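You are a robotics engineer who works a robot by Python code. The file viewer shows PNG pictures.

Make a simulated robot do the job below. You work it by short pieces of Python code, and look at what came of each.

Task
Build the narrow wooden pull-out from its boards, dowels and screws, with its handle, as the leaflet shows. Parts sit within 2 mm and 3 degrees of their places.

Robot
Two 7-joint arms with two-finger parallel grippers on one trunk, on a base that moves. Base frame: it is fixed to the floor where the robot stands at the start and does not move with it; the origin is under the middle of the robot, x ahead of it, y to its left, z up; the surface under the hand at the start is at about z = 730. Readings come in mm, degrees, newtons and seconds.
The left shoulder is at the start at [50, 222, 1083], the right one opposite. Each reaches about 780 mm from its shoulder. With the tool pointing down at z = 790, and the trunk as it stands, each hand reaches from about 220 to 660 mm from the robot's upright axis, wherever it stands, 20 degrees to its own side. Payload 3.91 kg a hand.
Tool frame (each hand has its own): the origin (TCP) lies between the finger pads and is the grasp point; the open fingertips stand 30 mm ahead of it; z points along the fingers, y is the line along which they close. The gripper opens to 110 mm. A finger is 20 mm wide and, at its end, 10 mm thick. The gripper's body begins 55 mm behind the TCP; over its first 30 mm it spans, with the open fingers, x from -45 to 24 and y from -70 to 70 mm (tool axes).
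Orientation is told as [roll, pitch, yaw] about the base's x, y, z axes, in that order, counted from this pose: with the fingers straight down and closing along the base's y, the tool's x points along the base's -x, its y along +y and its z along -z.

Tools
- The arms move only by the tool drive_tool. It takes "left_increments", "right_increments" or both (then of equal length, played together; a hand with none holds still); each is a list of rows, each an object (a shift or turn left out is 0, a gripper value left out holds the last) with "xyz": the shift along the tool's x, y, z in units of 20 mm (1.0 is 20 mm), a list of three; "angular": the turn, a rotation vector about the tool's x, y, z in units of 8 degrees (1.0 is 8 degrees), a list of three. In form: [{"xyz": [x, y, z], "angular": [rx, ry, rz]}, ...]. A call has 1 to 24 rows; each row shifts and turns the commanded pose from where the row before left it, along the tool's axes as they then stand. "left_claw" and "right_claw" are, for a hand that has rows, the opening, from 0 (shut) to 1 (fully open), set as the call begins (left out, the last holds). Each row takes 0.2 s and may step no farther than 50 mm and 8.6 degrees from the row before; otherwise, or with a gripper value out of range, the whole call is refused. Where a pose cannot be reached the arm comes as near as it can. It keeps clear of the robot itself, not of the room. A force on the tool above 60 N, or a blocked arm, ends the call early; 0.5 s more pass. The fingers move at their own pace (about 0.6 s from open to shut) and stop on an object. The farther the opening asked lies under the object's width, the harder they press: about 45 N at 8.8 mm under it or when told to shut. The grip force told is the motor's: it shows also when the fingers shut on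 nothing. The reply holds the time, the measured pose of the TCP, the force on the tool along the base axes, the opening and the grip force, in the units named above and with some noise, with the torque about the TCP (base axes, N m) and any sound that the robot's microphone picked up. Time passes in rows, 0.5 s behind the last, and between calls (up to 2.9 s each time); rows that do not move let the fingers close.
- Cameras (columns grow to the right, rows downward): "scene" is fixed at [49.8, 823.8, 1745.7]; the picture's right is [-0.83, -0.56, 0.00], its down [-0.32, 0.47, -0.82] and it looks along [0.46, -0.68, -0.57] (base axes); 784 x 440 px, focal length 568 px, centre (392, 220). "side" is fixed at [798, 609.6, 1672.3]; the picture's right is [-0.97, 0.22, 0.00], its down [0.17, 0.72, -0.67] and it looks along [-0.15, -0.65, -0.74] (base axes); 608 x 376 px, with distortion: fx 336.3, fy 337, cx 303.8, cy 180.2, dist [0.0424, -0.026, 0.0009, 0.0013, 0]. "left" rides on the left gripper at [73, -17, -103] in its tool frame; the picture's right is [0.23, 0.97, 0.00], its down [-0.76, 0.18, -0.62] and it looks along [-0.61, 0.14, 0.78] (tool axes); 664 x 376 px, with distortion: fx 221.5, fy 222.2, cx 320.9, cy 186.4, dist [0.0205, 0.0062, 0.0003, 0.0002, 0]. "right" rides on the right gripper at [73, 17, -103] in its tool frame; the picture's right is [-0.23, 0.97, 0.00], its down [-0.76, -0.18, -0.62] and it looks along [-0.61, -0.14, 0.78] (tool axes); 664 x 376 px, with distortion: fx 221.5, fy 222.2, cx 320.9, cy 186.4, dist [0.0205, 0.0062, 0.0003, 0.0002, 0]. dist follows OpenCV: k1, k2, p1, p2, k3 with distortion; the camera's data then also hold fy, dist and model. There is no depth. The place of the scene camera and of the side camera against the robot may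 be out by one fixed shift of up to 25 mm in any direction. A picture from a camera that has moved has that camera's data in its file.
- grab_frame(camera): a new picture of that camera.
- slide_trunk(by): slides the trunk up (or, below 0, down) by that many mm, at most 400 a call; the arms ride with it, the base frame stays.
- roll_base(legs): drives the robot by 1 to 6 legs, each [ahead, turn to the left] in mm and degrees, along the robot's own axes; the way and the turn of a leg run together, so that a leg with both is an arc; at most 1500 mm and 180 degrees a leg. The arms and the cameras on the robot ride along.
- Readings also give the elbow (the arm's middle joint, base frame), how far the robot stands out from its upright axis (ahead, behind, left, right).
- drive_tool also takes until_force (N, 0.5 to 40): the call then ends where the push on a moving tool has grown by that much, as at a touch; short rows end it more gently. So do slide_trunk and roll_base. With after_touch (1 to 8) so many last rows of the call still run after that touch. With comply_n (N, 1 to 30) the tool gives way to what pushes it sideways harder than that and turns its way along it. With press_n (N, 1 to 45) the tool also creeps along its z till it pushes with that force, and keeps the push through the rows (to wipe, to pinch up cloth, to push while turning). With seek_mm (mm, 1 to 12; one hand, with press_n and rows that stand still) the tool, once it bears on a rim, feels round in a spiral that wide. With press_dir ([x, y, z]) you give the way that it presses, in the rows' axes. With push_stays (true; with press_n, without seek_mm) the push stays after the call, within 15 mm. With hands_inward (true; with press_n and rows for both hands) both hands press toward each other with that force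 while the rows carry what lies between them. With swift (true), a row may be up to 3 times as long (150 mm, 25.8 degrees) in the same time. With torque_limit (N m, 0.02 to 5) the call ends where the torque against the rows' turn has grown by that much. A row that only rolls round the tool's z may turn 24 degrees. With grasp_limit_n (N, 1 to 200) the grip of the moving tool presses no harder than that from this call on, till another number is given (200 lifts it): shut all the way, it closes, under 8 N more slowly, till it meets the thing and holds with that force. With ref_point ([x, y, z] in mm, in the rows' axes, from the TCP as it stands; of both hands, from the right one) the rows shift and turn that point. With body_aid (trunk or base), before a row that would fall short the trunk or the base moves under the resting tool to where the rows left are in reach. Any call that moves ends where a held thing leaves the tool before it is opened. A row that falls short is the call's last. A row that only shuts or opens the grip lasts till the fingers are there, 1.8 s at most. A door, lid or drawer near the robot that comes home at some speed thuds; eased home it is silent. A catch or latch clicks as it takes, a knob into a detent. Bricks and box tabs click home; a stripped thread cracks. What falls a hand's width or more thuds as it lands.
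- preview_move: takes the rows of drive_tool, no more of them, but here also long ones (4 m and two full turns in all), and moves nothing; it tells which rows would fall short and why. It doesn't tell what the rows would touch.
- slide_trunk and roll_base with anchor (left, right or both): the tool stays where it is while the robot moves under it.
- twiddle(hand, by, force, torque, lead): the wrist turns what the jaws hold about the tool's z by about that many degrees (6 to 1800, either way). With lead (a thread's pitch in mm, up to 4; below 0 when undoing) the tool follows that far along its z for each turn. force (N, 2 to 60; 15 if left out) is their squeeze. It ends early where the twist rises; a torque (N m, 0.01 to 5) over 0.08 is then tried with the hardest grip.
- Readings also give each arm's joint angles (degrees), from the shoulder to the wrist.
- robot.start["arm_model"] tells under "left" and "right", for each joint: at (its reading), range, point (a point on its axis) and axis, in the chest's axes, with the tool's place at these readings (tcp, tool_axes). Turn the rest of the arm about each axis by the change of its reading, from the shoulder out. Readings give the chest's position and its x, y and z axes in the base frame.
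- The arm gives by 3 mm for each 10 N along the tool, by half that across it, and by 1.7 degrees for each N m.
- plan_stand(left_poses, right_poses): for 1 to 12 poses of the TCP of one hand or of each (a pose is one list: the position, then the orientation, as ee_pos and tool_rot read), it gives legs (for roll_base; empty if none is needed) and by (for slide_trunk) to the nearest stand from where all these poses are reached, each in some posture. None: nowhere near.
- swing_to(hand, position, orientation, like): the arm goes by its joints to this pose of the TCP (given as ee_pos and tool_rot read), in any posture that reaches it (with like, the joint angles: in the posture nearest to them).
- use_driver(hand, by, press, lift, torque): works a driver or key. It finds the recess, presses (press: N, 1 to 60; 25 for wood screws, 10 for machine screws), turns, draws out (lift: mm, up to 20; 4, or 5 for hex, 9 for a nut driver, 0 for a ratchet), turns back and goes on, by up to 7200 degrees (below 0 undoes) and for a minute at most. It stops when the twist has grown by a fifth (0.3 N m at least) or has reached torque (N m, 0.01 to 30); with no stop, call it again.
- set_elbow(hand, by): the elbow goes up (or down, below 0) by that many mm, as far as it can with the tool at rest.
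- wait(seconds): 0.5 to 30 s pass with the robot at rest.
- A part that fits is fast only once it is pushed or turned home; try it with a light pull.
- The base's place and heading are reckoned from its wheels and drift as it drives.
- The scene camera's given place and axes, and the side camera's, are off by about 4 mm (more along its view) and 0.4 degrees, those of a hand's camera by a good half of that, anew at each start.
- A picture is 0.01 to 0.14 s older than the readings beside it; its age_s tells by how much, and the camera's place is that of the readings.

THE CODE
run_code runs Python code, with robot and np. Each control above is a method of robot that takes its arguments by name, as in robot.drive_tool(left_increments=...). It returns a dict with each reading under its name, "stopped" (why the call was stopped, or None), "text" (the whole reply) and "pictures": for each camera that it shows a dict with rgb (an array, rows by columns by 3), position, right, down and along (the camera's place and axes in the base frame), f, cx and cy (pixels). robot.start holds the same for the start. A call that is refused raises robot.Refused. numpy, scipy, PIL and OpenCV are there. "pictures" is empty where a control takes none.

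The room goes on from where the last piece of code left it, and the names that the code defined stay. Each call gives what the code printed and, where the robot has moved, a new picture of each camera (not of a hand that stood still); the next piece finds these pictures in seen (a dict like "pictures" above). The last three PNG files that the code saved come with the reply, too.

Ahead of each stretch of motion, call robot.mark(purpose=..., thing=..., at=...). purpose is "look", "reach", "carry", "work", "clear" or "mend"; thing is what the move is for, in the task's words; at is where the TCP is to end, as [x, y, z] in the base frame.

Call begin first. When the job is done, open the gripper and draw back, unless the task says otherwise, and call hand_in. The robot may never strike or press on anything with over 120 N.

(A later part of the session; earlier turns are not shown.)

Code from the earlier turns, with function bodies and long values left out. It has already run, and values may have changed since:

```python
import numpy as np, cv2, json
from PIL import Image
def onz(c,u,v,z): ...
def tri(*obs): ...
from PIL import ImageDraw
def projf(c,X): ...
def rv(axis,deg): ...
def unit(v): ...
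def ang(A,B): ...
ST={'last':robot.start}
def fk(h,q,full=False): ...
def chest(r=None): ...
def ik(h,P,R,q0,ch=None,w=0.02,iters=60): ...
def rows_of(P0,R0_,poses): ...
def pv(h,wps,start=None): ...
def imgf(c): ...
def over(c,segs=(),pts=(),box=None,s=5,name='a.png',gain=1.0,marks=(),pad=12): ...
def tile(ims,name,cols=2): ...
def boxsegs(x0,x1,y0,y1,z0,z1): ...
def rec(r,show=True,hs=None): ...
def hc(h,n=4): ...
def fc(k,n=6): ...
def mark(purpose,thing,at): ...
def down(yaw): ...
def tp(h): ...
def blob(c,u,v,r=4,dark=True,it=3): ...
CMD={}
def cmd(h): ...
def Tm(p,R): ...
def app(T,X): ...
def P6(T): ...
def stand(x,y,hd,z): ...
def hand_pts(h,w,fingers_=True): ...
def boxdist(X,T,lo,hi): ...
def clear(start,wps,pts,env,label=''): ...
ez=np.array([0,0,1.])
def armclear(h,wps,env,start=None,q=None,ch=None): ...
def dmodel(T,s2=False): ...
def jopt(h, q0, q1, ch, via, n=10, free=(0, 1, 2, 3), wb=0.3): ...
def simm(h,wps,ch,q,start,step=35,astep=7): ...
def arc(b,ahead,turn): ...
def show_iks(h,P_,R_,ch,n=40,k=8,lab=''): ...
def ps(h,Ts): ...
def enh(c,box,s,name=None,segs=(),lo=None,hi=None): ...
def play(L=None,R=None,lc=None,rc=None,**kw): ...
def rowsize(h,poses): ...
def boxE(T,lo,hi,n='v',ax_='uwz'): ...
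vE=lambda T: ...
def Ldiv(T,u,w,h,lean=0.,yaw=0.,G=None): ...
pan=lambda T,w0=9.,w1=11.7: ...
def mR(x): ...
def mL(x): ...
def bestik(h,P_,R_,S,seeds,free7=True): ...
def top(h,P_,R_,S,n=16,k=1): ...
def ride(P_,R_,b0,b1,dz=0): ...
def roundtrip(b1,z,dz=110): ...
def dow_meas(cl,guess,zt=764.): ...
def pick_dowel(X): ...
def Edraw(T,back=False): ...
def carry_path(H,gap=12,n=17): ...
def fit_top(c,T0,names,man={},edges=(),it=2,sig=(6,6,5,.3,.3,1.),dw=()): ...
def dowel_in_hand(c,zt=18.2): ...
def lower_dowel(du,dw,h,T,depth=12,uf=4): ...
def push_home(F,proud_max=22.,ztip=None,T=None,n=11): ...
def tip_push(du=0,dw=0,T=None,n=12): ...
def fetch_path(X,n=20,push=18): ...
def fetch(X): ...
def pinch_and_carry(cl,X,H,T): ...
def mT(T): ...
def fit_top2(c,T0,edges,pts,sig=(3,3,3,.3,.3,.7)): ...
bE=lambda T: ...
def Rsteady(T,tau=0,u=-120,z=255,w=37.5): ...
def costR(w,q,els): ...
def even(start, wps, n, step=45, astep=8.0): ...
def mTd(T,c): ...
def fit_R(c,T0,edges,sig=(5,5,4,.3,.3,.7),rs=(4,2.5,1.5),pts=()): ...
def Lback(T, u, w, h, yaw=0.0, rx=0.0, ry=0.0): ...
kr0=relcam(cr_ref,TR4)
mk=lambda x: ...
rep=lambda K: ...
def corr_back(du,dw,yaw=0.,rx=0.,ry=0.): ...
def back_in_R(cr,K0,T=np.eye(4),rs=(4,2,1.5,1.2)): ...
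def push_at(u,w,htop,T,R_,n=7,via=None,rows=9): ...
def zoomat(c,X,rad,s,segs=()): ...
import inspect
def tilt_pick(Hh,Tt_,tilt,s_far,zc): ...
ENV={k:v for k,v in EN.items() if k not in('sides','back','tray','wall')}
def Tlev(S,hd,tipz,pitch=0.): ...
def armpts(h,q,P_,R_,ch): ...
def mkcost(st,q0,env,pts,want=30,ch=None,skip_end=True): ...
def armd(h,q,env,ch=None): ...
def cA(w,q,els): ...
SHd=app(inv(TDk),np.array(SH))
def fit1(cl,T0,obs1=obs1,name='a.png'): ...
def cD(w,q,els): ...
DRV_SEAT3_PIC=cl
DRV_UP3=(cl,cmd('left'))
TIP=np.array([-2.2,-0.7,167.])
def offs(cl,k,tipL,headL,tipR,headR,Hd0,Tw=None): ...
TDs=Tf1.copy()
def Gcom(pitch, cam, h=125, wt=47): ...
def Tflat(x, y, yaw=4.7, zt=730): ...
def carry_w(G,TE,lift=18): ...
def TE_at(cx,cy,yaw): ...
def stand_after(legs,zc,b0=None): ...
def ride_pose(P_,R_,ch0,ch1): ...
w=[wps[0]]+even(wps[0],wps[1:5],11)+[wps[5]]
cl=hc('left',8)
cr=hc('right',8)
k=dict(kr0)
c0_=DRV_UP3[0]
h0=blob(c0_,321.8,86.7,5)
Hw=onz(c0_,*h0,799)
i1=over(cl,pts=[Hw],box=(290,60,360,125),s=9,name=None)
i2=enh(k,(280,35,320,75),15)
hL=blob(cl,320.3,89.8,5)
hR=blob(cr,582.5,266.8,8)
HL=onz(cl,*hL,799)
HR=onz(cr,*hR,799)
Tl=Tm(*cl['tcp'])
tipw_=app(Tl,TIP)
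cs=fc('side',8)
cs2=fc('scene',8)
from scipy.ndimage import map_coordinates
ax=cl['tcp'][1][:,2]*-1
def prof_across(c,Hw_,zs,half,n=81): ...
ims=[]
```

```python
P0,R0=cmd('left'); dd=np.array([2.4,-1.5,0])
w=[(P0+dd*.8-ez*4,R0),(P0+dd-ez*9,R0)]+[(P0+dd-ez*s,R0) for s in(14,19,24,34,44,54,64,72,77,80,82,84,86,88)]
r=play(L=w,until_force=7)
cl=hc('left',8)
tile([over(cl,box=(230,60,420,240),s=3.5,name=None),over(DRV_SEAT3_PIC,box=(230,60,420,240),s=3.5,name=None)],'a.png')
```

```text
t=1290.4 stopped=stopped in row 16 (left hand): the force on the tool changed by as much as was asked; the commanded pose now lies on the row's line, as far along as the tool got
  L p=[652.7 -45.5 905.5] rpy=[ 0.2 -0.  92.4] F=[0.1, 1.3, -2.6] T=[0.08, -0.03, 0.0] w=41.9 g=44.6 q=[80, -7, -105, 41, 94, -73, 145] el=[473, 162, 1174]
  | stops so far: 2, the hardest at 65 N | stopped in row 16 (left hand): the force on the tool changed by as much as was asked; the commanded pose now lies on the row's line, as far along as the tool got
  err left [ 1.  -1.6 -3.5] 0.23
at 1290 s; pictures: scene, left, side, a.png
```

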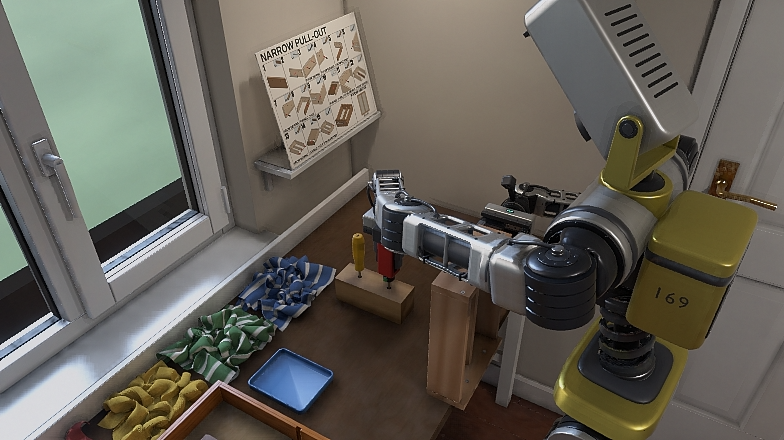

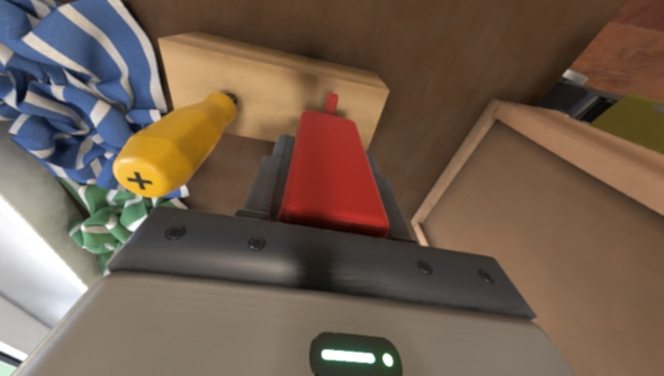

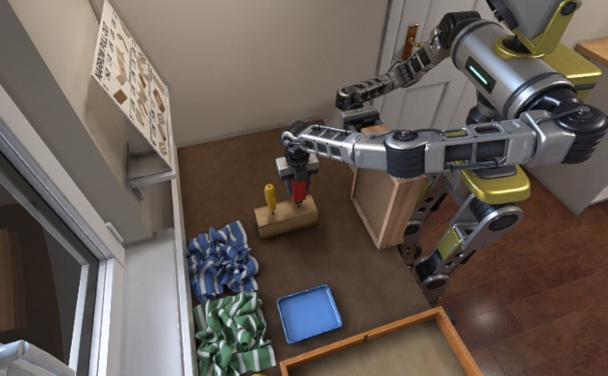

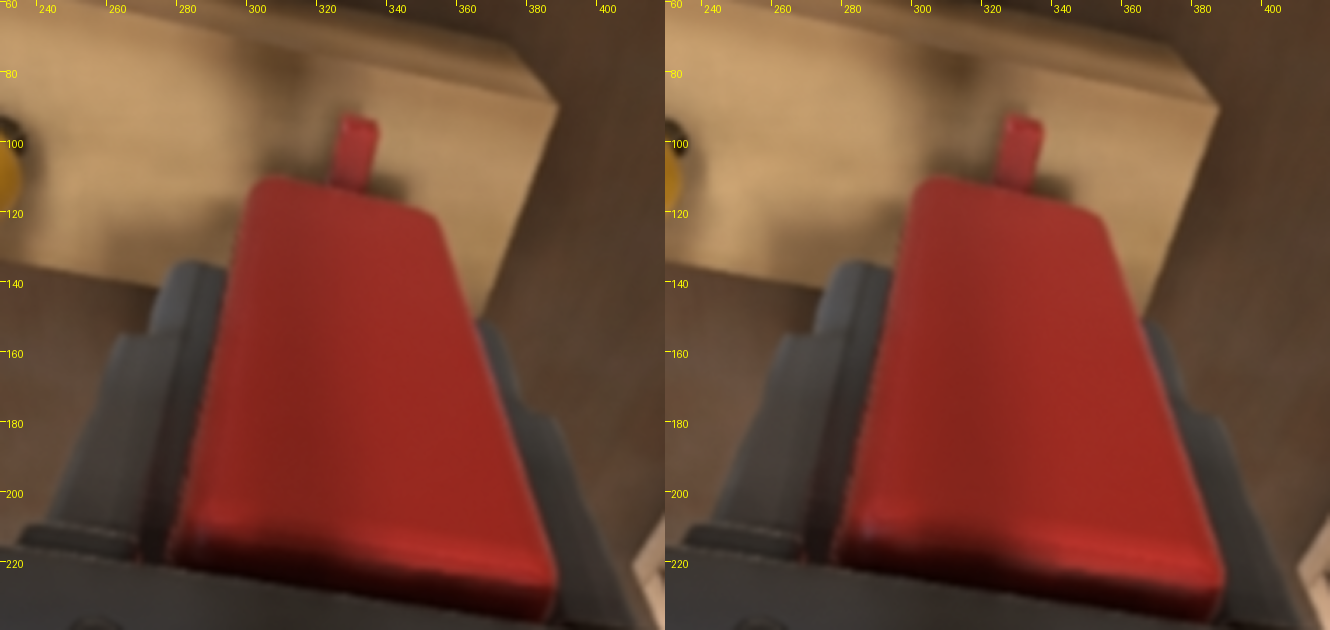

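```python
cs=fc('side',4); print('cabinet corner',onz(cs,553,214,0).round(),onz(cs,600,180,0).round(),'door foot',onz(cs,425,215,0).round(), 'leg',onz(fc('scene',2),500,400,0).round())
cp,cR=chest(); bb=(cp[0],cp[1],np.degrees(np.arctan2(cR[1,0],cR[0,0]))); ch0=(cp,cR)
PL,RL=cmd('left'); PR,RR=cmd('right'); ql=np.array(ST['last']['left_joint angles'],float); qr=np.array(ST['last']['right_joint angles'],float)
park=(np.array([610,150,1060.]),down(80)); s1=(PR-RR[:,2]*55,RR)
wL=[(PL+ez*s,RL) for s in(12,45,85)]; wL+=even(wL[-1],[(PL+np.array([-4,30,125]),RL),park],6)
wR=[(PR-RR[:,2]*55*s,RR) for s in(.05,.2,.4,.62,.82,.95,1,1,1)]
print(rowsize('left',wL),robot.preview_move(left_increments=rows_of(PL,RL,wL),right_increments=rows_of(PR,RR,wR))['text'])
EE={k_:ENV[k_] for k_ in('table','block','yellow','red','frame','pull')}; EE['front']=(TDs,(-110,0,-15),(110,88,0))
clear(cmd('left'),wL[2:],hand_pts('left',66),{k_:v for k_,v in EE.items() if k_!='red'},'L'); qlp=armclear('left',wL,EE); qr1=ik('right',*s1,qr)[0]
for legs in([(-175,17)],[(-160,12)],[(-190,22)]):
    best={}
    for s in np.linspace(0,1,15):
        ch=stand(*arc(bb,legs[0][0]*s,legs[0][1]*s),cp[2])
        for h,ps_,wd,q_ in(('left',park,66,qlp),('right',s1,100,qr1)):
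            X=app(Tm(*ride_pose(*ps_,ch0,ch)),hand_pts(h,wd)); best[h]=min(best.get(h,999),round(float(boxdist(X,*EE['pull']).min()))); best[h+'arm']=min(best.get(h+'arm',999),round(armd(h,q_,[EE['pull']],ch)))
    print(legs,best,ch[0].round(),ride_pose(*park,ch0,ch)[0].round(),ride_pose(*s1,ch0,ch)[0].round())
```

```text
cabinet corner [-946. -237.    0.] [-1434.  -404.     0.] door foot [-203. -402.    0.] leg [ 485. -497.    0.]
(np.float64(40.0), np.float64(3.0)) every row is in reach
  clear L {'yellow': (16, [653, -45, 905])}
  arm axis {} [ 100.   38. -101.   94.   97.  -85.  139.] [ 446.  386. 1275.]
[(-175, 17)] {'left': 83, 'leftarm': 238, 'right': -31, 'rightarm': 151} [ -51.    8. 1237.] [ 377.  274. 1060.] [ 287.  -73. 1006.]
[(-160, 12)] {'left': 76, 'leftarm': 233, 'right': -22, 'rightarm': 179} [ -36.   16. 1237.] [ 413.  244. 1060.] [ 293.  -94. 1006.]
[(-190, 22)] {'left': 88, 'leftarm': 242, 'right': -35, 'rightarm': 123} [ -64.   -1. 1237.] [ 339.  301. 1060.] [ 279.  -53. 1006.]
at 1290 s; pictures: scene, side
```

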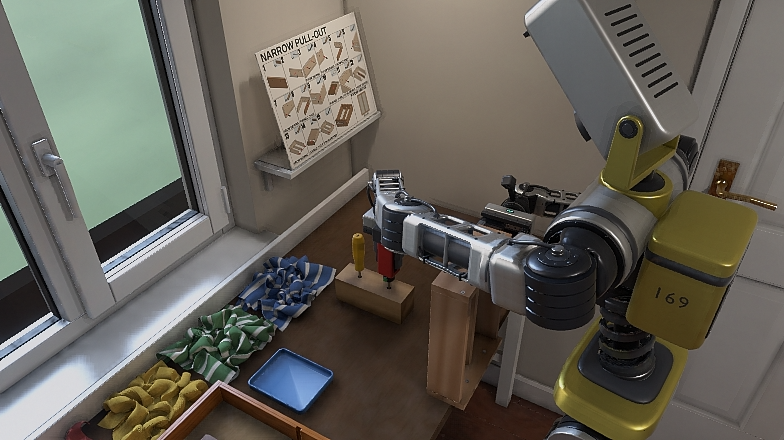

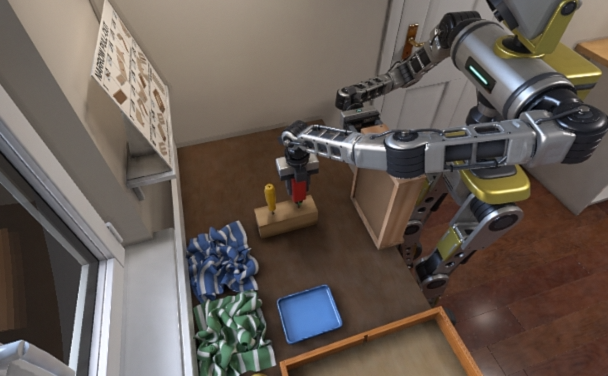

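```python
G=Gcom(8,1,wt=49); A=TDs@G; pre=(A[:3,3]-A[:3,2]*62,A[:3,:3]); TE=TE_at(540,-290,-85.3)
for off,dy in(((-45,-100,-25),-15),((-60,-115,-40),-22)):
    s2=(PR+np.array(off),rv(ez,dy)@RR); qr2,e,mm,els=simm('right',[s1,s2],ch0,qr,cmd('right')); print(qr2.round(),els[-1].round(),round(mm))
    for legs in([(-175,17)],[(-70,0),(-105,17)]):
        best=999; b=bb
        for a_,t_ in legs:
            for s in np.linspace(0,1,12):
                ch=stand(*arc(b,a_*s,t_*s),cp[2]); X=app(Tm(*ride_pose(*s2,ch0,ch)),hand_pts('right',100)); best=min(best,round(float(boxdist(X,*EE['pull']).min())))
            b=arc(b,a_,t_)
        st2=ride_pose(*s2,ch0,ch); qa,e,mm,els=simm('right',[pre,(A[:3,3],A[:3,:3])],ch,qr2,st2); qb,e2,mm2,els2=simm('right',carry_w(G,TE),ch,qa,(A[:3,3],A[:3,:3]))
        print(off,legs,best,st2[0].round(),'m',round(mm),round(mm2),round(e,1),round(e2,1),qa.round(),qb.round())
        # the controller's view, with the poses moved into the present base frame
        W_=[s1,s2]+[ride_pose(*p,ch,ch0) for p in [pre,(A[:3,3],A[:3,:3])]+carry_w(G,TE)]
        print('   ',pv('right',W_,start=cmd('right')))
```

```text
[ -29.   47.    4.  111.  -43.   72. -101.] [  60. -415. 1049.] 33
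(-45, -100, -25) [(-175, 17)] 29 [ 253. -131.  982.] m 2 2 42.0 36.1 [ -21.  -21.   -4.  101.  -30.    0. -170.] [  49.   12.   49.   30.  -23.  -79. -118.]
    right hand would fall short: row 3, 4, 5, 6 (row 3: the arm would meet the robot's body; short by 55.0 mm and 27.0 degrees; another posture of the arm reaches the last pose; with body_aid the robot looks for a place from which the rows are in reach)
(-45, -100, -25) [(-70, 0), (-105, 17)] 46 [ 253. -120.  982.] m 2 2 37.7 31.8 [ -22.  -21.   -3.  101.  -30.    1. -170.] [  50.   14.   50.   28.  -23.  -78. -119.]
    right hand would fall short: row 3, 4, 5, 6 (row 3: the arm would meet the robot's body; short by 50.0 mm and 25.0 degrees; another posture of the arm reaches the last pose; with body_aid the robot looks for a place from which the rows are in reach)
[ -38.   44.   10.  112.  -42.   70. -106.] [  27. -403. 1055.] 28
(-60, -115, -40) [(-175, 17)] 55 [ 243. -149.  967.] m 2 2 42.0 36.1 [ -21.  -21.   -4.  101.  -30.    0. -170.] [  49.   12.   49.   30.  -23.  -79. -118.]
    right hand would fall short: row 3, 4, 5, 6 (row 3: the arm would meet the robot's body; short by 60.0 mm and 26.0 degrees; another posture of the arm reaches the last pose; with body_aid the robot looks for a place from which the rows are in reach)
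(-60, -115, -40) [(-70, 0), (-105, 17)] 67 [ 243. -139.  967.] m 2 2 37.7 31.8 [ -22.  -21.   -3.  101.  -30.    1. -170.] [  50.   14.   50.   28.  -23.  -78. -119.]
    right hand would fall short: row 3, 4, 5, 6 (row 3: the arm would meet the robot's body; short by 56.0 mm and 25.0 degrees; another posture of the arm reaches the last pose; with body_aid the robot looks for a place from which the rows are in reach)
at 1290 s; pictures: scene, side
```

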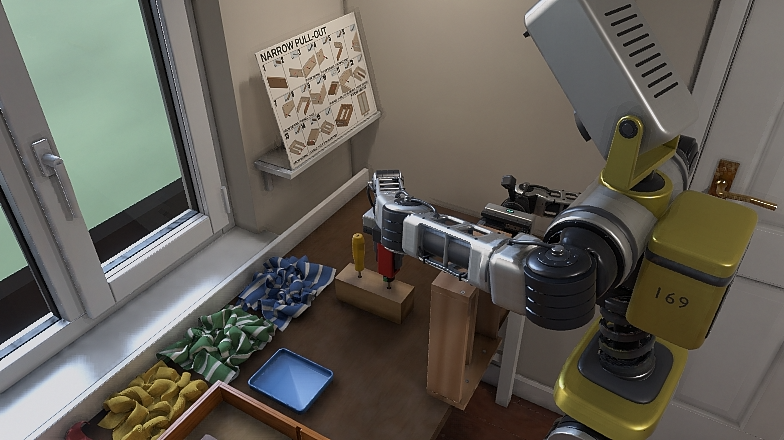

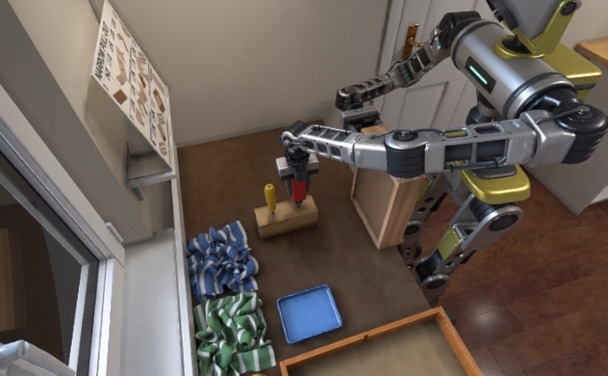

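```python
for legs in([(-175,17)],[(-200,25)],[(-230,35)]):
    ch=stand_after(legs,cp[2])
    show_iks('right',A[:3,3],A[:3,:3],ch,n=40,k=6,lab='%s grasp'%legs)
    show_iks('right',*pre,ch,n=30,k=4,lab='  pre')
    B=TE@G; show_iks('right',B[:3,3],B[:3,:3],ch,n=30,k=4,lab='  end')
```

```text
[(-175, 17)] grasp
    25 [-11, 2, -32, 95, -88, -40, -92] [7, -205, 941]
    40 [3, 17, -54, 95, 108, 61, 93] [88, -260, 948]
    10 [-18, -13, -17, 95, 73, 23, 93] [-38, -140, 957]
    33 [26, 25, -84, 95, 126, 82, 104] [191, -276, 987]
    20 [44, 23, -107, 95, -40, -95, -64] [255, -254, 1030]
    14 [55, 19, -122, 95, -28, -101, -55] [288, -225, 1062]
  pre
    35 [-13, 12, -47, 103, -85, -56, -90] [7, -256, 947]
    41 [-2, 20, -60, 103, 104, 69, 93] [65, -280, 950]
    13 [-28, -10, -24, 103, 70, 29, 95] [-85, -167, 971]
    13 [-28, -10, -23, 103, -111, -28, -85] [-85, -166, 971]
  end
    11 [43, 24, -2, 30, -153, 78, 76] [270, -272, 1053]
    28 [46, 32, -36, 30, -122, 72, 82] [273, -299, 1071]
    21 [69, 11, 126, 30, -100, -61, -129] [322, -211, 1122]
    8 [71, 33, -139, 30, -30, 51, 76] [313, -294, 1141]
[(-200, 25)] grasp
    30 [-8, 7, -32, 96, -82, -49, -90] [39, -232, 941]
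    38 [-2, 15, -43, 96, -74, -59, -88] [81, -257, 946]
    8 [-17, -15, -10, 96, 74, 25, 92] [-36, -145, 956]
    29 [26, 29, -82, 96, 129, 86, 107] [212, -273, 996]
    9 [55, 23, -121, 96, 155, 104, 128] [299, -214, 1070]
    11 [56, 23, -122, 96, -24, -104, -51] [301, -211, 1072]
  pre
    37 [-12, 14, -44, 103, -82, -61, -89] [31, -268, 947]
    29 [-18, 6, -35, 103, -89, -51, -90] [-12, -244, 949]
    41 [-5, 20, -53, 103, 104, 70, 93] [70, -281, 951]
    11 [-27, -12, -18, 103, 71, 30, 95] [-79, -174, 970]
  end
    11 [38, 29, 6, 34, -153, 80, 77] [267, -275, 1045]
    29 [53, 14, 77, 34, 135, 77, 55] [298, -199, 1068]
    14 [70, 18, 133, 34, 76, 59, 49] [331, -206, 1130]
    10 [71, 42, -137, 34, -30, 49, 78] [318, -300, 1149]
[(-230, 35)] grasp
    37 [-6, 14, -32, 97, -76, -59, -88] [80, -256, 945]
    41 [-3, 18, -37, 97, 108, 63, 93] [99, -264, 949]
    42 [-2, 19, -39, 97, -71, -65, -86] [107, -267, 951]
    23 [28, 34, -82, 97, 134, 92, 111] [242, -265, 1011]
    16 [40, 35, -98, 97, -37, -99, -62] [277, -245, 1038]
  pre
    34 [-15, 11, -34, 104, -83, -62, -89] [33, -269, 948]
    40 [-11, 17, -40, 104, -78, -68, -88] [62, -279, 950]
    40 [-8, 19, -44, 104, 104, 72, 93] [79, -284, 952]
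    9 [-25, -14, -12, 104, 74, 34, 94] [-70, -187, 968]
  end
    10 [30, 34, 19, 39, -154, 82, 77] [265, -275, 1035]
    37 [31, 49, -28, 39, -111, 70, 88] [274, -325, 1074]
    12 [70, 26, 135, 39, -100, -59, -134] [339, -195, 1133]
    11 [70, 53, -136, 39, -29, 47, 78] [326, -304, 1158]
at 1290 s; pictures: none, as the robot has not moved
```

```python
legs=[(-200,25)]; ch=stand_after(legs,cp[2])
for off,dy in(((-60,-115,-40),-22),((-70,-105,-60),-30)):
    s2=(PR+np.array(off),rv(ez,dy)@RR); qr2,e,mm,els=simm('right',[s1,s2],ch0,qr,cmd('right'))
    best=min(float(boxdist(app(Tm(*ride_pose(*s2,ch0,stand(*arc(bb,-200*s,25*s),cp[2]))),hand_pts('right',100)),*EE['pull']).min()) for s in np.linspace(0,1,15))
    qp=ik('right',*pre,[-5,20,-53,103,-76,-70,-87],ch)[0]
    S=[(ch[1]@fk('right',qr2+(qp-qr2)*s)[0]+ch[0],ch[1]@fk('right',qr2+(qp-qr2)*s)[1]) for s in np.linspace(0,1,21)]
    print(off,qr2.round(),qp.round(),'ride',round(best),'swing',[round(float(min(boxdist(app(Tm(*x),hand_pts('right',36)),*EE[n]).min() for n in('pull','front','table')))) for x in S])
    print([x[0].round().astype(int).tolist() for x in S[::4]])
qa,e,mm,els=simm('right',[(A[:3,3],A[:3,:3])],ch,qp,pre); qb,e2,mm2,els2=simm('right',carry_w(G,TE),ch,qa,(A[:3,3],A[:3,:3])); print(qa.round(),qb.round(),mm,mm2,e2,els2.round()[::4].tolist())
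```

```text
(-60, -115, -40) [ -38.   44.   10.  112.  -42.   70. -106.] [ -5.  20. -53. 103. -76. -70. -87.] ride 36 swing [92, 80, 69, 59, 46, 35, 23, 12, 3, -5, -11, -16, -20, -22, -23, -22, -20, -16, -11, -4, 4]
[[239, -123, 967], [291, -73, 909], [329, -38, 865], [349, -14, 843], [352, 2, 849], [334, 7, 879]]
(-70, -105, -60) [ -43.   37.   10.  113.  -44.   64. -110.] [ -5.  20. -53. 103. -76. -70. -87.] ride 44 swing [110, 98, 86, 73, 60, 47, 36, 26, 16, 8, 2, -4, -8, -11, -13, -14, -13, -11, -7, -2, 4]
[[226, -118, 947], [277, -72, 893], [315, -37, 855], [338, -13, 838], [345, 2, 848], [334, 7, 879]]
[  2.  19. -49.  96. -70. -65. -86.] [  38.   29.    9.   34.   25.  -80. -104.] 41.944762035673406 21.89055812321355 0.01897227216867964 [[104.0, -269.0, 952.0], [110.0, -319.0, 970.0], [126.0, -314.0, 972.0], [155.0, -301.0, 976.0], [198.0, -286.0, 992.0], [262.0, -275.0, 1039.0]]
at 1290 s; pictures: none, as the robot has not moved
```

```python
for legs in([(-200,25)],[(-230,32)],[(-250,38)]):
    ch=stand_after(legs,cp[2])
    for dist in(0,62,95,120):
        p=ride_pose(A[:3,3]-A[:3,2]*dist,A[:3,:3],ch,ch0)
        t_=pv('right',[s1,p],start=cmd('right')); print(legs,dist,t_[:230]); 
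    print(robot.plan_stand(right_poses=[P6(Tm(*ride_pose(A[:3,3]-A[:3,2]*d_,A[:3,:3],ch,ch0))) for d_ in(0,95)]+[P6(Tm(*ride_pose(*x,ch,ch0))) for x in carry_w(G,TE)])['text'][:200])
```

```text
[(-200, 25)] 0 right hand would fall short: row 2 (row 2: the arm would meet the robot's body; short by 12.0 mm and 8.0 degrees; another posture of the arm reaches the last pose; with body_aid the robot looks for a place from which the rows are 
[(-200, 25)] 62 right hand would fall short: row 2 (row 2: the arm would meet the robot's body; short by 32.0 mm and 25.0 degrees; another posture of the arm reaches the last pose; with body_aid the robot looks for a place from which the rows are
[(-200, 25)] 95 right hand would fall short: row 2 (row 2: the arm would meet the robot's body; short by 36.0 mm and 32.0 degrees; another posture of the arm reaches the last pose; with body_aid the robot looks for a place from which the rows are
[(-200, 25)] 120 right hand would fall short: row 2 (row 2: the arm would meet the robot's body; short by 37.0 mm and 34.0 degrees; another posture of the arm reaches the last pose; with body_aid the robot looks for a place from which the rows are
legs: [[0.0, -90.0], [75.0, 0.0], [0.0, 90.0]]
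by: -200.0
[(-230, 32)] 0 right hand would fall short: row 2 (row 2: the arm would meet the robot's body; short by 9.0 mm and 5.0 degrees; another posture of the arm reaches the last pose; with body_aid the robot looks for a place from which the rows are i
[(-230, 32)] 62 right hand would fall short: row 2 (row 2: the arm would meet the robot's body; short by 30.0 mm and 23.0 degrees; another posture of the arm reaches the last pose; with body_aid the robot looks for a place from which the rows are
[(-230, 32)] 95 right hand would fall short: row 2 (row 2: the arm would meet the robot's body; short by 35.0 mm and 32.0 degrees; another posture of the arm reaches the last pose; with body_aid the robot looks for a place from which the rows are
[(-230, 32)] 120 right hand would fall short: row 2 (row 2: the arm would meet the robot's body; short by 35.0 mm and 35.0 degrees; another posture of the arm reaches the last pose; with body_aid the robot looks for a place from which the rows are
legs: [[0.0, -90.0], [75.0, 0.0], [0.0, 90.0]]
by: -200.0
[(-250, 38)] 0 right hand would fall short: row 2 (row 2: the arm would meet the robot's body; short by 5.0 mm and 3.0 degrees; another posture of the arm reaches the last pose; with body_aid the robot looks for a place from which the rows are i
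[(-250, 38)] 62 right hand would fall short: row 2 (row 2: the arm would meet the robot's body; short by 33.0 mm and 25.0 degrees; another posture of the arm reaches the last pose; with body_aid the robot looks for a place from which the rows are
[(-250, 38)] 95 right hand would fall short: row 2 (row 2: the arm would meet the robot's body; short by 37.0 mm and 33.0 degrees; another posture of the arm reaches the last pose; with body_aid the robot looks for a place from which the rows are
[(-250, 38)] 120 right hand would fall short: row 2 (row 2: the arm would meet the robot's body; short by 36.0 mm and 37.0 degrees; another posture of the arm reaches the last pose; with body_aid the robot looks for a place from which the rows are
legs: [[0.0, -90.0], [75.0, 0.0], [0.0, 90.0]]
by: -200.0
at 1290 s; pictures: scene, side
```

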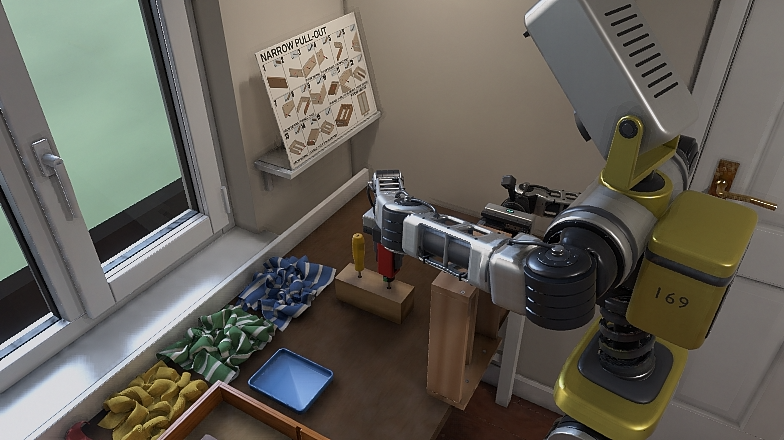

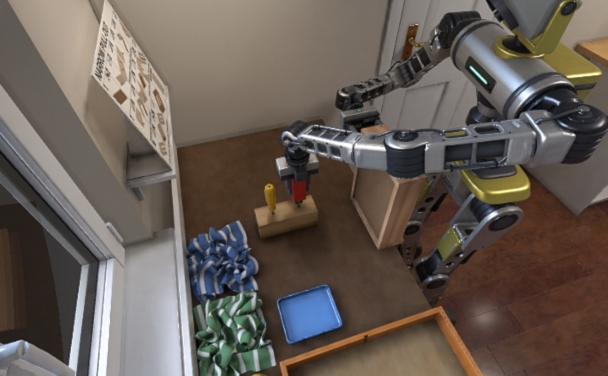

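```python
legs=[(-215,28)]; ch=stand_after(legs,cp[2])
for x in [(A[:3,3]-A[:3,2]*100,A[:3,:3]),(A[:3,3],A[:3,:3])]+carry_w(G,TE):
    p=ride_pose(*x,ch,ch0); print(x[0].round(),ps('right',[Tm(*p)]))
pre=(A[:3,3]-A[:3,2]*105,A[:3,:3]); s2=(PR+np.array((-70,-105,-50)),rv(ez,-28)@RR); qr2,e,mm,els=simm('right',[s1,s2],ch0,qr,cmd('right'))
qp=ik('right',*pre,[-8,22,-53,107,-78,-74,-87],ch)[0]; print(qr2.round(),qp.round())
Sj,Q=jopt('right',qr2,qp,ch,via=(ride_pose(*s2,ch0,ch)[0]+pre[0])/2,n=12)
print([round(float(min(boxdist(app(Tm(*x),hand_pts('right',36)),*EE[n]).min() for n in('pull','front','table')))) for x in Sj]); print(np.array(Q).round()[1::2])
W_=[s1,s2]+[ride_pose(*p,ch,ch0) for p in Sj+[(A[:3,3],A[:3,:3])]+carry_w(G,TE)]
print(len(W_),pv('right',W_,start=cmd('right')))
```

```text
[297.   5. 884.] {'legs': [], 'by': 0.0}
[396.  12. 870.] {'legs': [], 'by': 0.0}
[396.  12. 888.] {'legs': [], 'by': 0.0}
[436. -77. 898.] {'legs': [], 'by': 0.0}
[ 481. -171.  896.] {'legs': [], 'by': 0.0}
[ 522. -252.  847.] {'legs': [], 'by': -100.0}
[ 540. -290.  793.] {'legs': [[75.0, 0.0]], 'by': -200.0}
[ 540. -290.  779.] {'legs': [[75.0, 0.0]], 'by': -200.0}
[ -43.   39.   11.  114.  -44.   65. -109.] [ -9.  20. -54. 107. -79. -75. -87.]
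[103, 102, 101, 93, 83, 75, 68, 62, 59, 56, 52, 47]
[[ -49.   40.    8.  123.  -50.   41. -106.]
 [ -49.   39.   -0.  128.  -55.   18. -102.]
 [ -44.   36.  -13.  130.  -61.   -5.  -98.]
 [ -35.   32.  -27.  127.  -67.  -29.  -95.]
 [ -23.   26.  -41.  120.  -73.  -52.  -91.]
 [  -9.   20.  -54.  107.  -79.  -75.  -87.]]
21 every row is in reach
at 1290 s; pictures: scene, side
```

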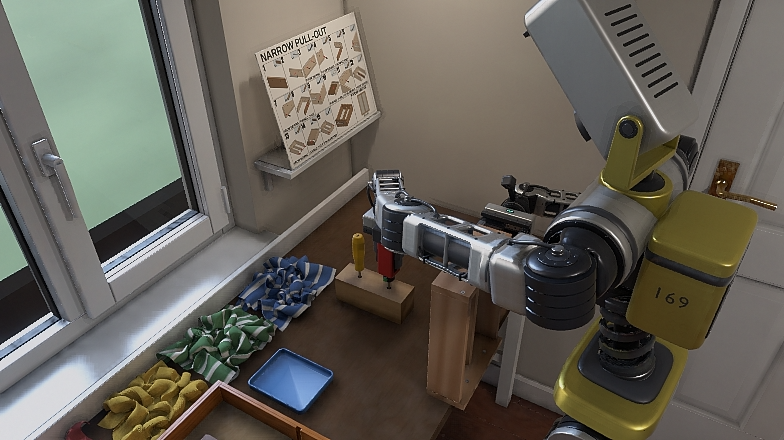

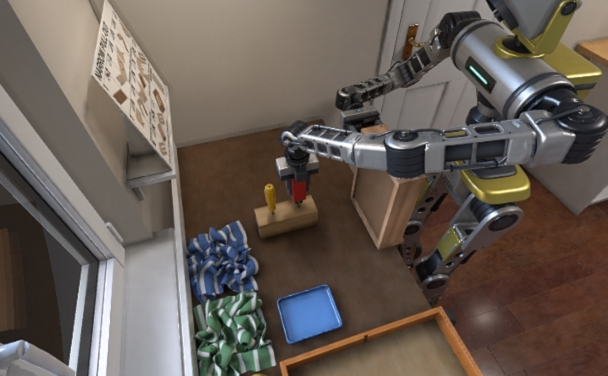

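```python
mark('clear','driver',park[0])
wR=[(PR-RR[:,2]*s,RR) for s in(6,24,48)]; wR+=even(wR[-1],[(s1[0]+np.array([-12,-18,-6]),rv(ez,-4)@RR),s2],6)
print(rowsize('right',wR),robot.preview_move(left_increments=rows_of(PL,RL,wL),right_increments=rows_of(PR,RR,wR))['text'])
print([round(float(boxdist(app(Tm(*x),hand_pts('right',101)),*EE['pull']).min())) for x in wR])
r=rec(robot.drive_tool(left_increments=[{'xyz':[0,0,0]}],right_increments=[{'xyz':[0,0,0]}],left_claw=0.6,right_claw=0.92))
cr=hc('right',6); k=dict(kr0); k['rgb']=cr['rgb']; k['rgbf']=imgf(cr)
E=dmodel(np.eye(4)); over(k,segs=[v for n,v in E.items() if n in('ku11','ku01','kw01','kw00','kw11')],pts=list(SHd),box=(190,30,450,230),s=4,name='a.png')
```

```text
(np.float64(27.1), np.float64(4.8)) every row is in reach
[11, 11, 25, 47, 58, 67, 74, 81, 87]
t=1290.9 stopped=None
  L p=[651.9 -45.1 905.4] rpy=[ 0.1  0.1 92.4] F=[1.2, -0.6, -0.6] T=[-0.02, 0.0, -0.01] w=65.9 g=0.1 q=[80, -7, -105, 41, 94, -73, 145] el=[473, 162, 1174]
  R p=[ 418.2 -100.6 1006.4] rpy=[-173.1   89.8  101.7] F=[0.3, 0.1, -0.3] T=[-0.02, -0.01, 0.03] w=101.7 g=0.1 q=[0, 39, -19, 109, -54, 72, -86] el=[163, -387, 999]
  | stops so far: 2, the hardest at 65 N
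at 1291 s; pictures: scene, right, left, side, a.png
```

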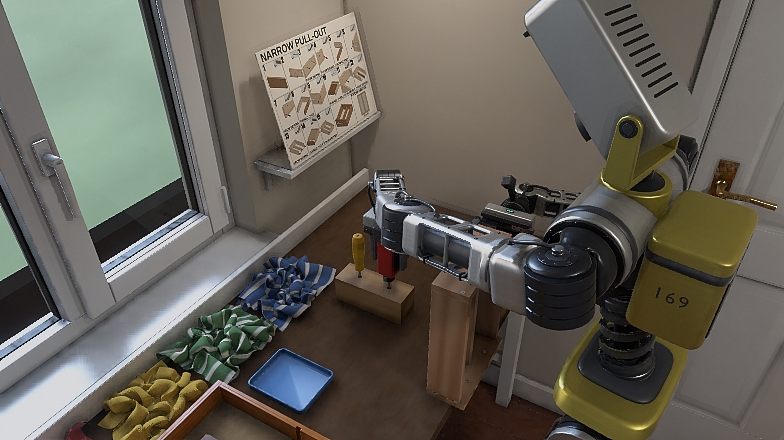

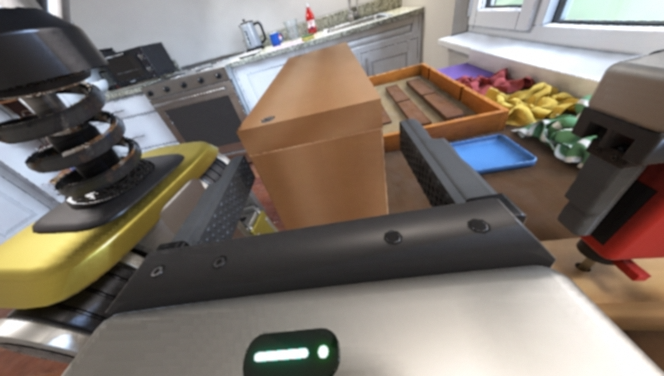

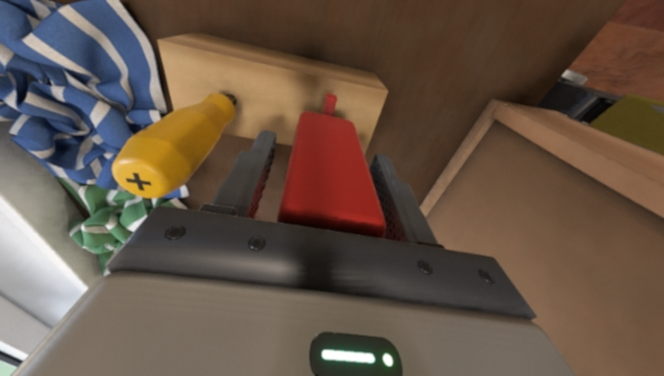

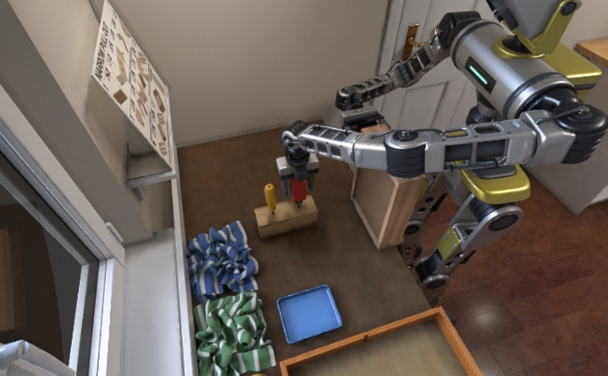

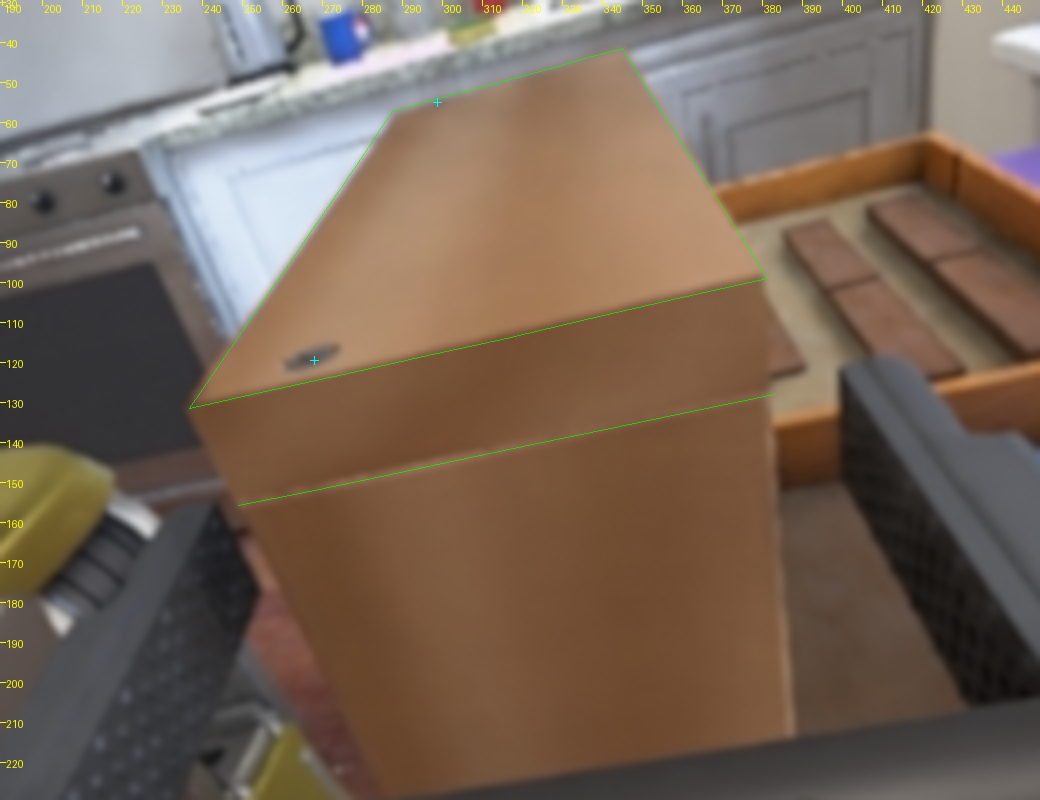

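```python
r=play(L=wL,R=wR)
cp,cR=chest(); bb=(cp[0],cp[1],np.degrees(np.arctan2(cR[1,0],cR[0,0]))); ch0=(cp,cR); best={}
for s in np.linspace(0,1,15):
    ch=stand(*arc(bb,-205*s,26*s),cp[2])
    for h,wd in(('left',66),('right',102)):
        X=app(Tm(*ride_pose(*tp(h),ch0,ch)),hand_pts(h,wd)); best[h]=min(best.get(h,999),round(float(min(boxdist(X,*v).min() for v in EE.values()))))
print(best)
if min(best.values())>30:
    mark('reach','pull-out',A[:3,3])
    r=rec(robot.roll_base(legs=[[-205,26]])); CMD.clear(); print(r['robot x, y, heading'],r['chest position'])
```

```text
t=1293.2 stopped=None
  L p=[ 606.   149.1 1059.4] rpy=[-0.5  0.4 80.2] F=[0.0, -0.2, -0.7] T=[0.04, -0.01, -0.02] w=65.9 g=0.0 q=[98, 38, -99, 95, 96, -85, 140] el=[447, 390, 1271]
  R p=[ 349.3 -204.7  957. ] rpy=[ 54.   89.9 -59.6] F=[-0.4, -0.3, 0.4] T=[-0.01, -0.02, -0.03] w=101.7 g=0.0 q=[-42, 38, 11, 114, -46, 65, -108] el=[0, -377, 1052]
  | stops so far: 2, the hardest at 65 N
  err left [4.  0.9 0.6] 0.63
  err right [-1.3 -0.9 -0.4] 0.39
{'left': 87, 'right': 40}
t=1295.1 stopped=None
  L p=[ 299.2  318.  1060. ] rpy=[ -0.4   0.3 106.4] F=[0.1, -0.3, 0.4] T=[-0.01, 0.0, -0.02] w=65.9 g=0.0 q=[98, 38, -99, 94, 96, -85, 140] el=[48, 462, 1269]
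  R p=[ 224.7 -114.2  956.1] rpy=[ 68.8  89.9 -18.7] F=[-0.2, 0.3, -0.2] T=[0.0, -0.03, 0.0] w=101.7 g=0.1 q=[-42, 38, 11, 114, -45, 66, -108] el=[-12, -422, 1049]
  | stops so far: 2, the hardest at 65 N
[-77.0, -9.3, 21.8] [-79.6, -10.4, 1238.6]
at 1295 s; pictures: scene, right, left, side
```

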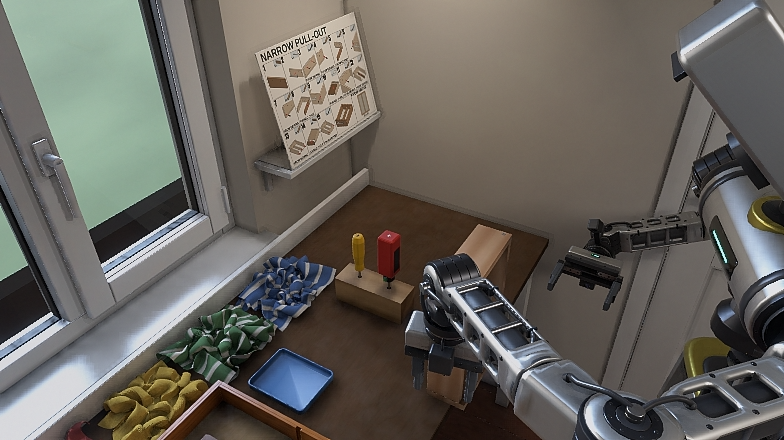

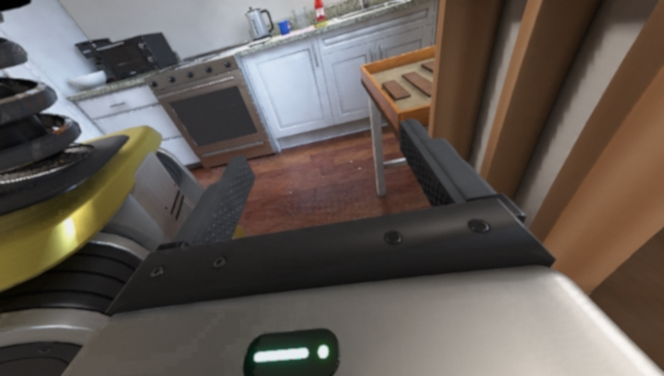

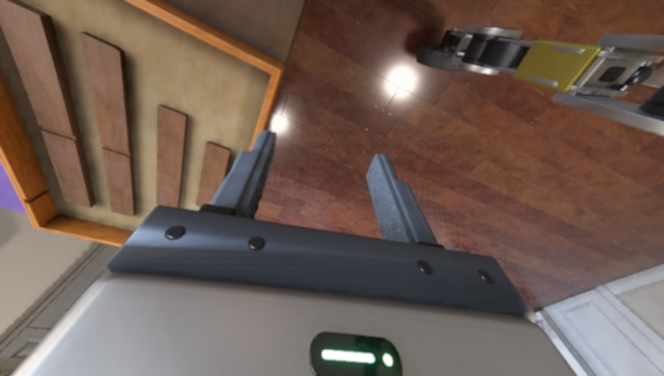

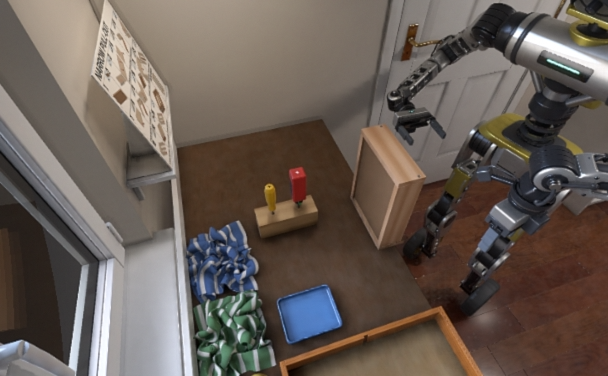

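```python
ch=chest(); qr2=np.array(ST['last']['right_joint angles'],float)
qp=ik('right',*pre,[-8,22,-53,107,-78,-74,-87],ch)[0]
Sj,Q=jopt('right',qr2,qp,ch,via=(cmd('right')[0]+pre[0])/2,n=14)
# take out the model's small offset at the start
P0,R0=cmd('right'); Pm=ch[1]@fk('right',qr2)[0]+ch[0]; Rm=ch[1]@fk('right',qr2)[1]; print((P0-Pm).round(1),ang(R0,Rm))
Sj=[(p+(P0-Pm)*(1-(i+1)/14),R_) for i,(p,R_) in enumerate(Sj)]
print(rowsize('right',Sj),qp.round()); print([round(float(min(boxdist(app(Tm(*x),hand_pts('right',70)),*EE[n]).min() for n in('pull','front','table')))) for x in Sj])
print(pv('right',Sj+[(A[:3,3],A[:3,:3])]+carry_w(G,TE),start=cmd('right')))
```

```text
[1.6 1.6 1.7] 0.062377565909970414
(np.float64(12.0), np.float64(7.4)) [ -9.  20. -56. 107. -80. -74. -87.]
[94, 89, 84, 78, 71, 64, 59, 55, 52, 51, 51, 50, 49, 47]
right hand would fall short: row 11 (row 11: the arm would meet the robot's body; short by 10.0 mm and 5.0 degrees; another posture of the arm reaches the last pose; with body_aid the robot looks for a place from which the rows are in reach)
at 1295 s; pictures: scene, side
```

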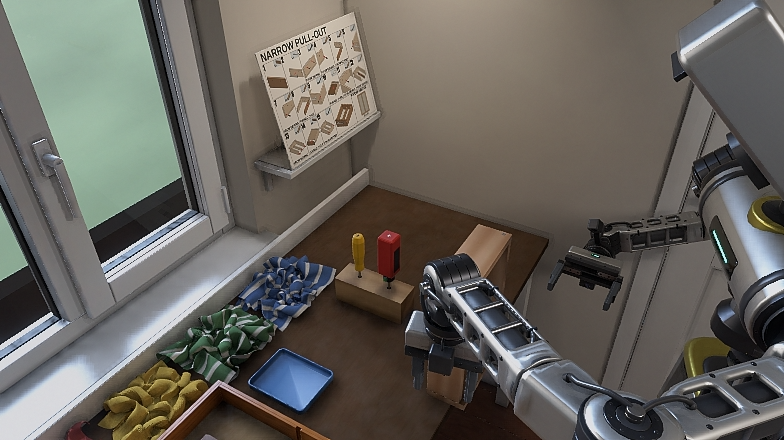

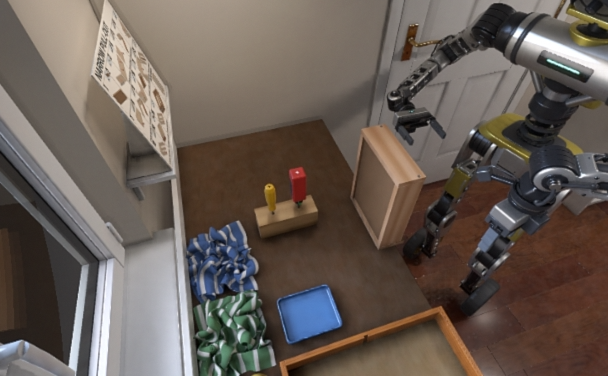

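```python
def swing_path(dist,dvia):
    pre=(A[:3,3]-A[:3,2]*dist,A[:3,:3]); qp=ik('right',*pre,[-8,22,-53,107,-78,-74,-87],ch)[0]
    Sj,Q=jopt('right',qr2,qp,ch,via=(cmd('right')[0]+pre[0])/2+np.array(dvia),n=14)
    return pre,[(p+(P0-Pm)*(1-(i+1)/14),R_) for i,(p,R_) in enumerate(Sj)]
for dist,dvia in((92,(14,0,0)),(85,(22,0,0))):
    pre,Sj=swing_path(dist,dvia)
    print(dist,rowsize('right',Sj),[round(float(min(boxdist(app(Tm(*x),hand_pts('right',50)),*EE[n]).min() for n in('pull','front','table')))) for x in Sj])
    t_=pv('right',Sj+[(A[:3,3],A[:3,:3])]+carry_w(G,TE),start=cmd('right')); print(t_)
    if t_=='every row is in reach': break
```

```text
92 (np.float64(13.9), np.float64(7.4)) [100, 90, 81, 71, 62, 53, 46, 40, 37, 35, 34, 34, 34, 34]
every row is in reach
at 1295 s; pictures: scene, side
```

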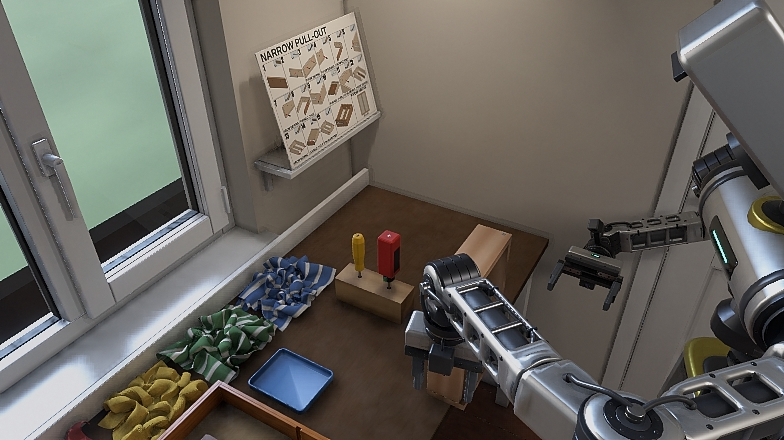

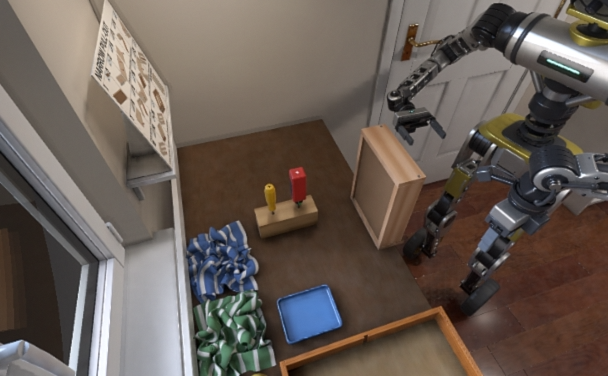

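```python
mark('reach','pull-out',A[:3,3])
r=play(R=Sj,rc=0.33)
cr=hc('right',8)
E=dmodel(TDs); Dv=[app(TDs,s) for s in boxsegs(-7.5,7.5,12.7,52.7,0,280)]
over(cr,segs=list(E.values())+Dv,box=(0,0,664,376),s=2,name='a.png'); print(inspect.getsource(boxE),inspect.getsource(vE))
```

```text
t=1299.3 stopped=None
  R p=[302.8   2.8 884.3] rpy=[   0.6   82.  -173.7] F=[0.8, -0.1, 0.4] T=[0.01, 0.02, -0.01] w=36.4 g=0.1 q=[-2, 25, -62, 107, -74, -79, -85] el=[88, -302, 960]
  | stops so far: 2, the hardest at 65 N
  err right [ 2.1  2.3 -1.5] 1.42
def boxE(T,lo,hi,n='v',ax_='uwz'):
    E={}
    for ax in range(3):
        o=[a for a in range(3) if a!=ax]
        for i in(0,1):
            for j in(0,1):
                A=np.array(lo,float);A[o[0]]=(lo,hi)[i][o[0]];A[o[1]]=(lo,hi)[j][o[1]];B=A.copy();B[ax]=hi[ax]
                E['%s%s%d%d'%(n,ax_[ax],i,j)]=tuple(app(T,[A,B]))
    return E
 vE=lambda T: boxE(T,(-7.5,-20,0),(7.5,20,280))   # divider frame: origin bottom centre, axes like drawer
at 1299 s; pictures: scene, right, side, a.png
```

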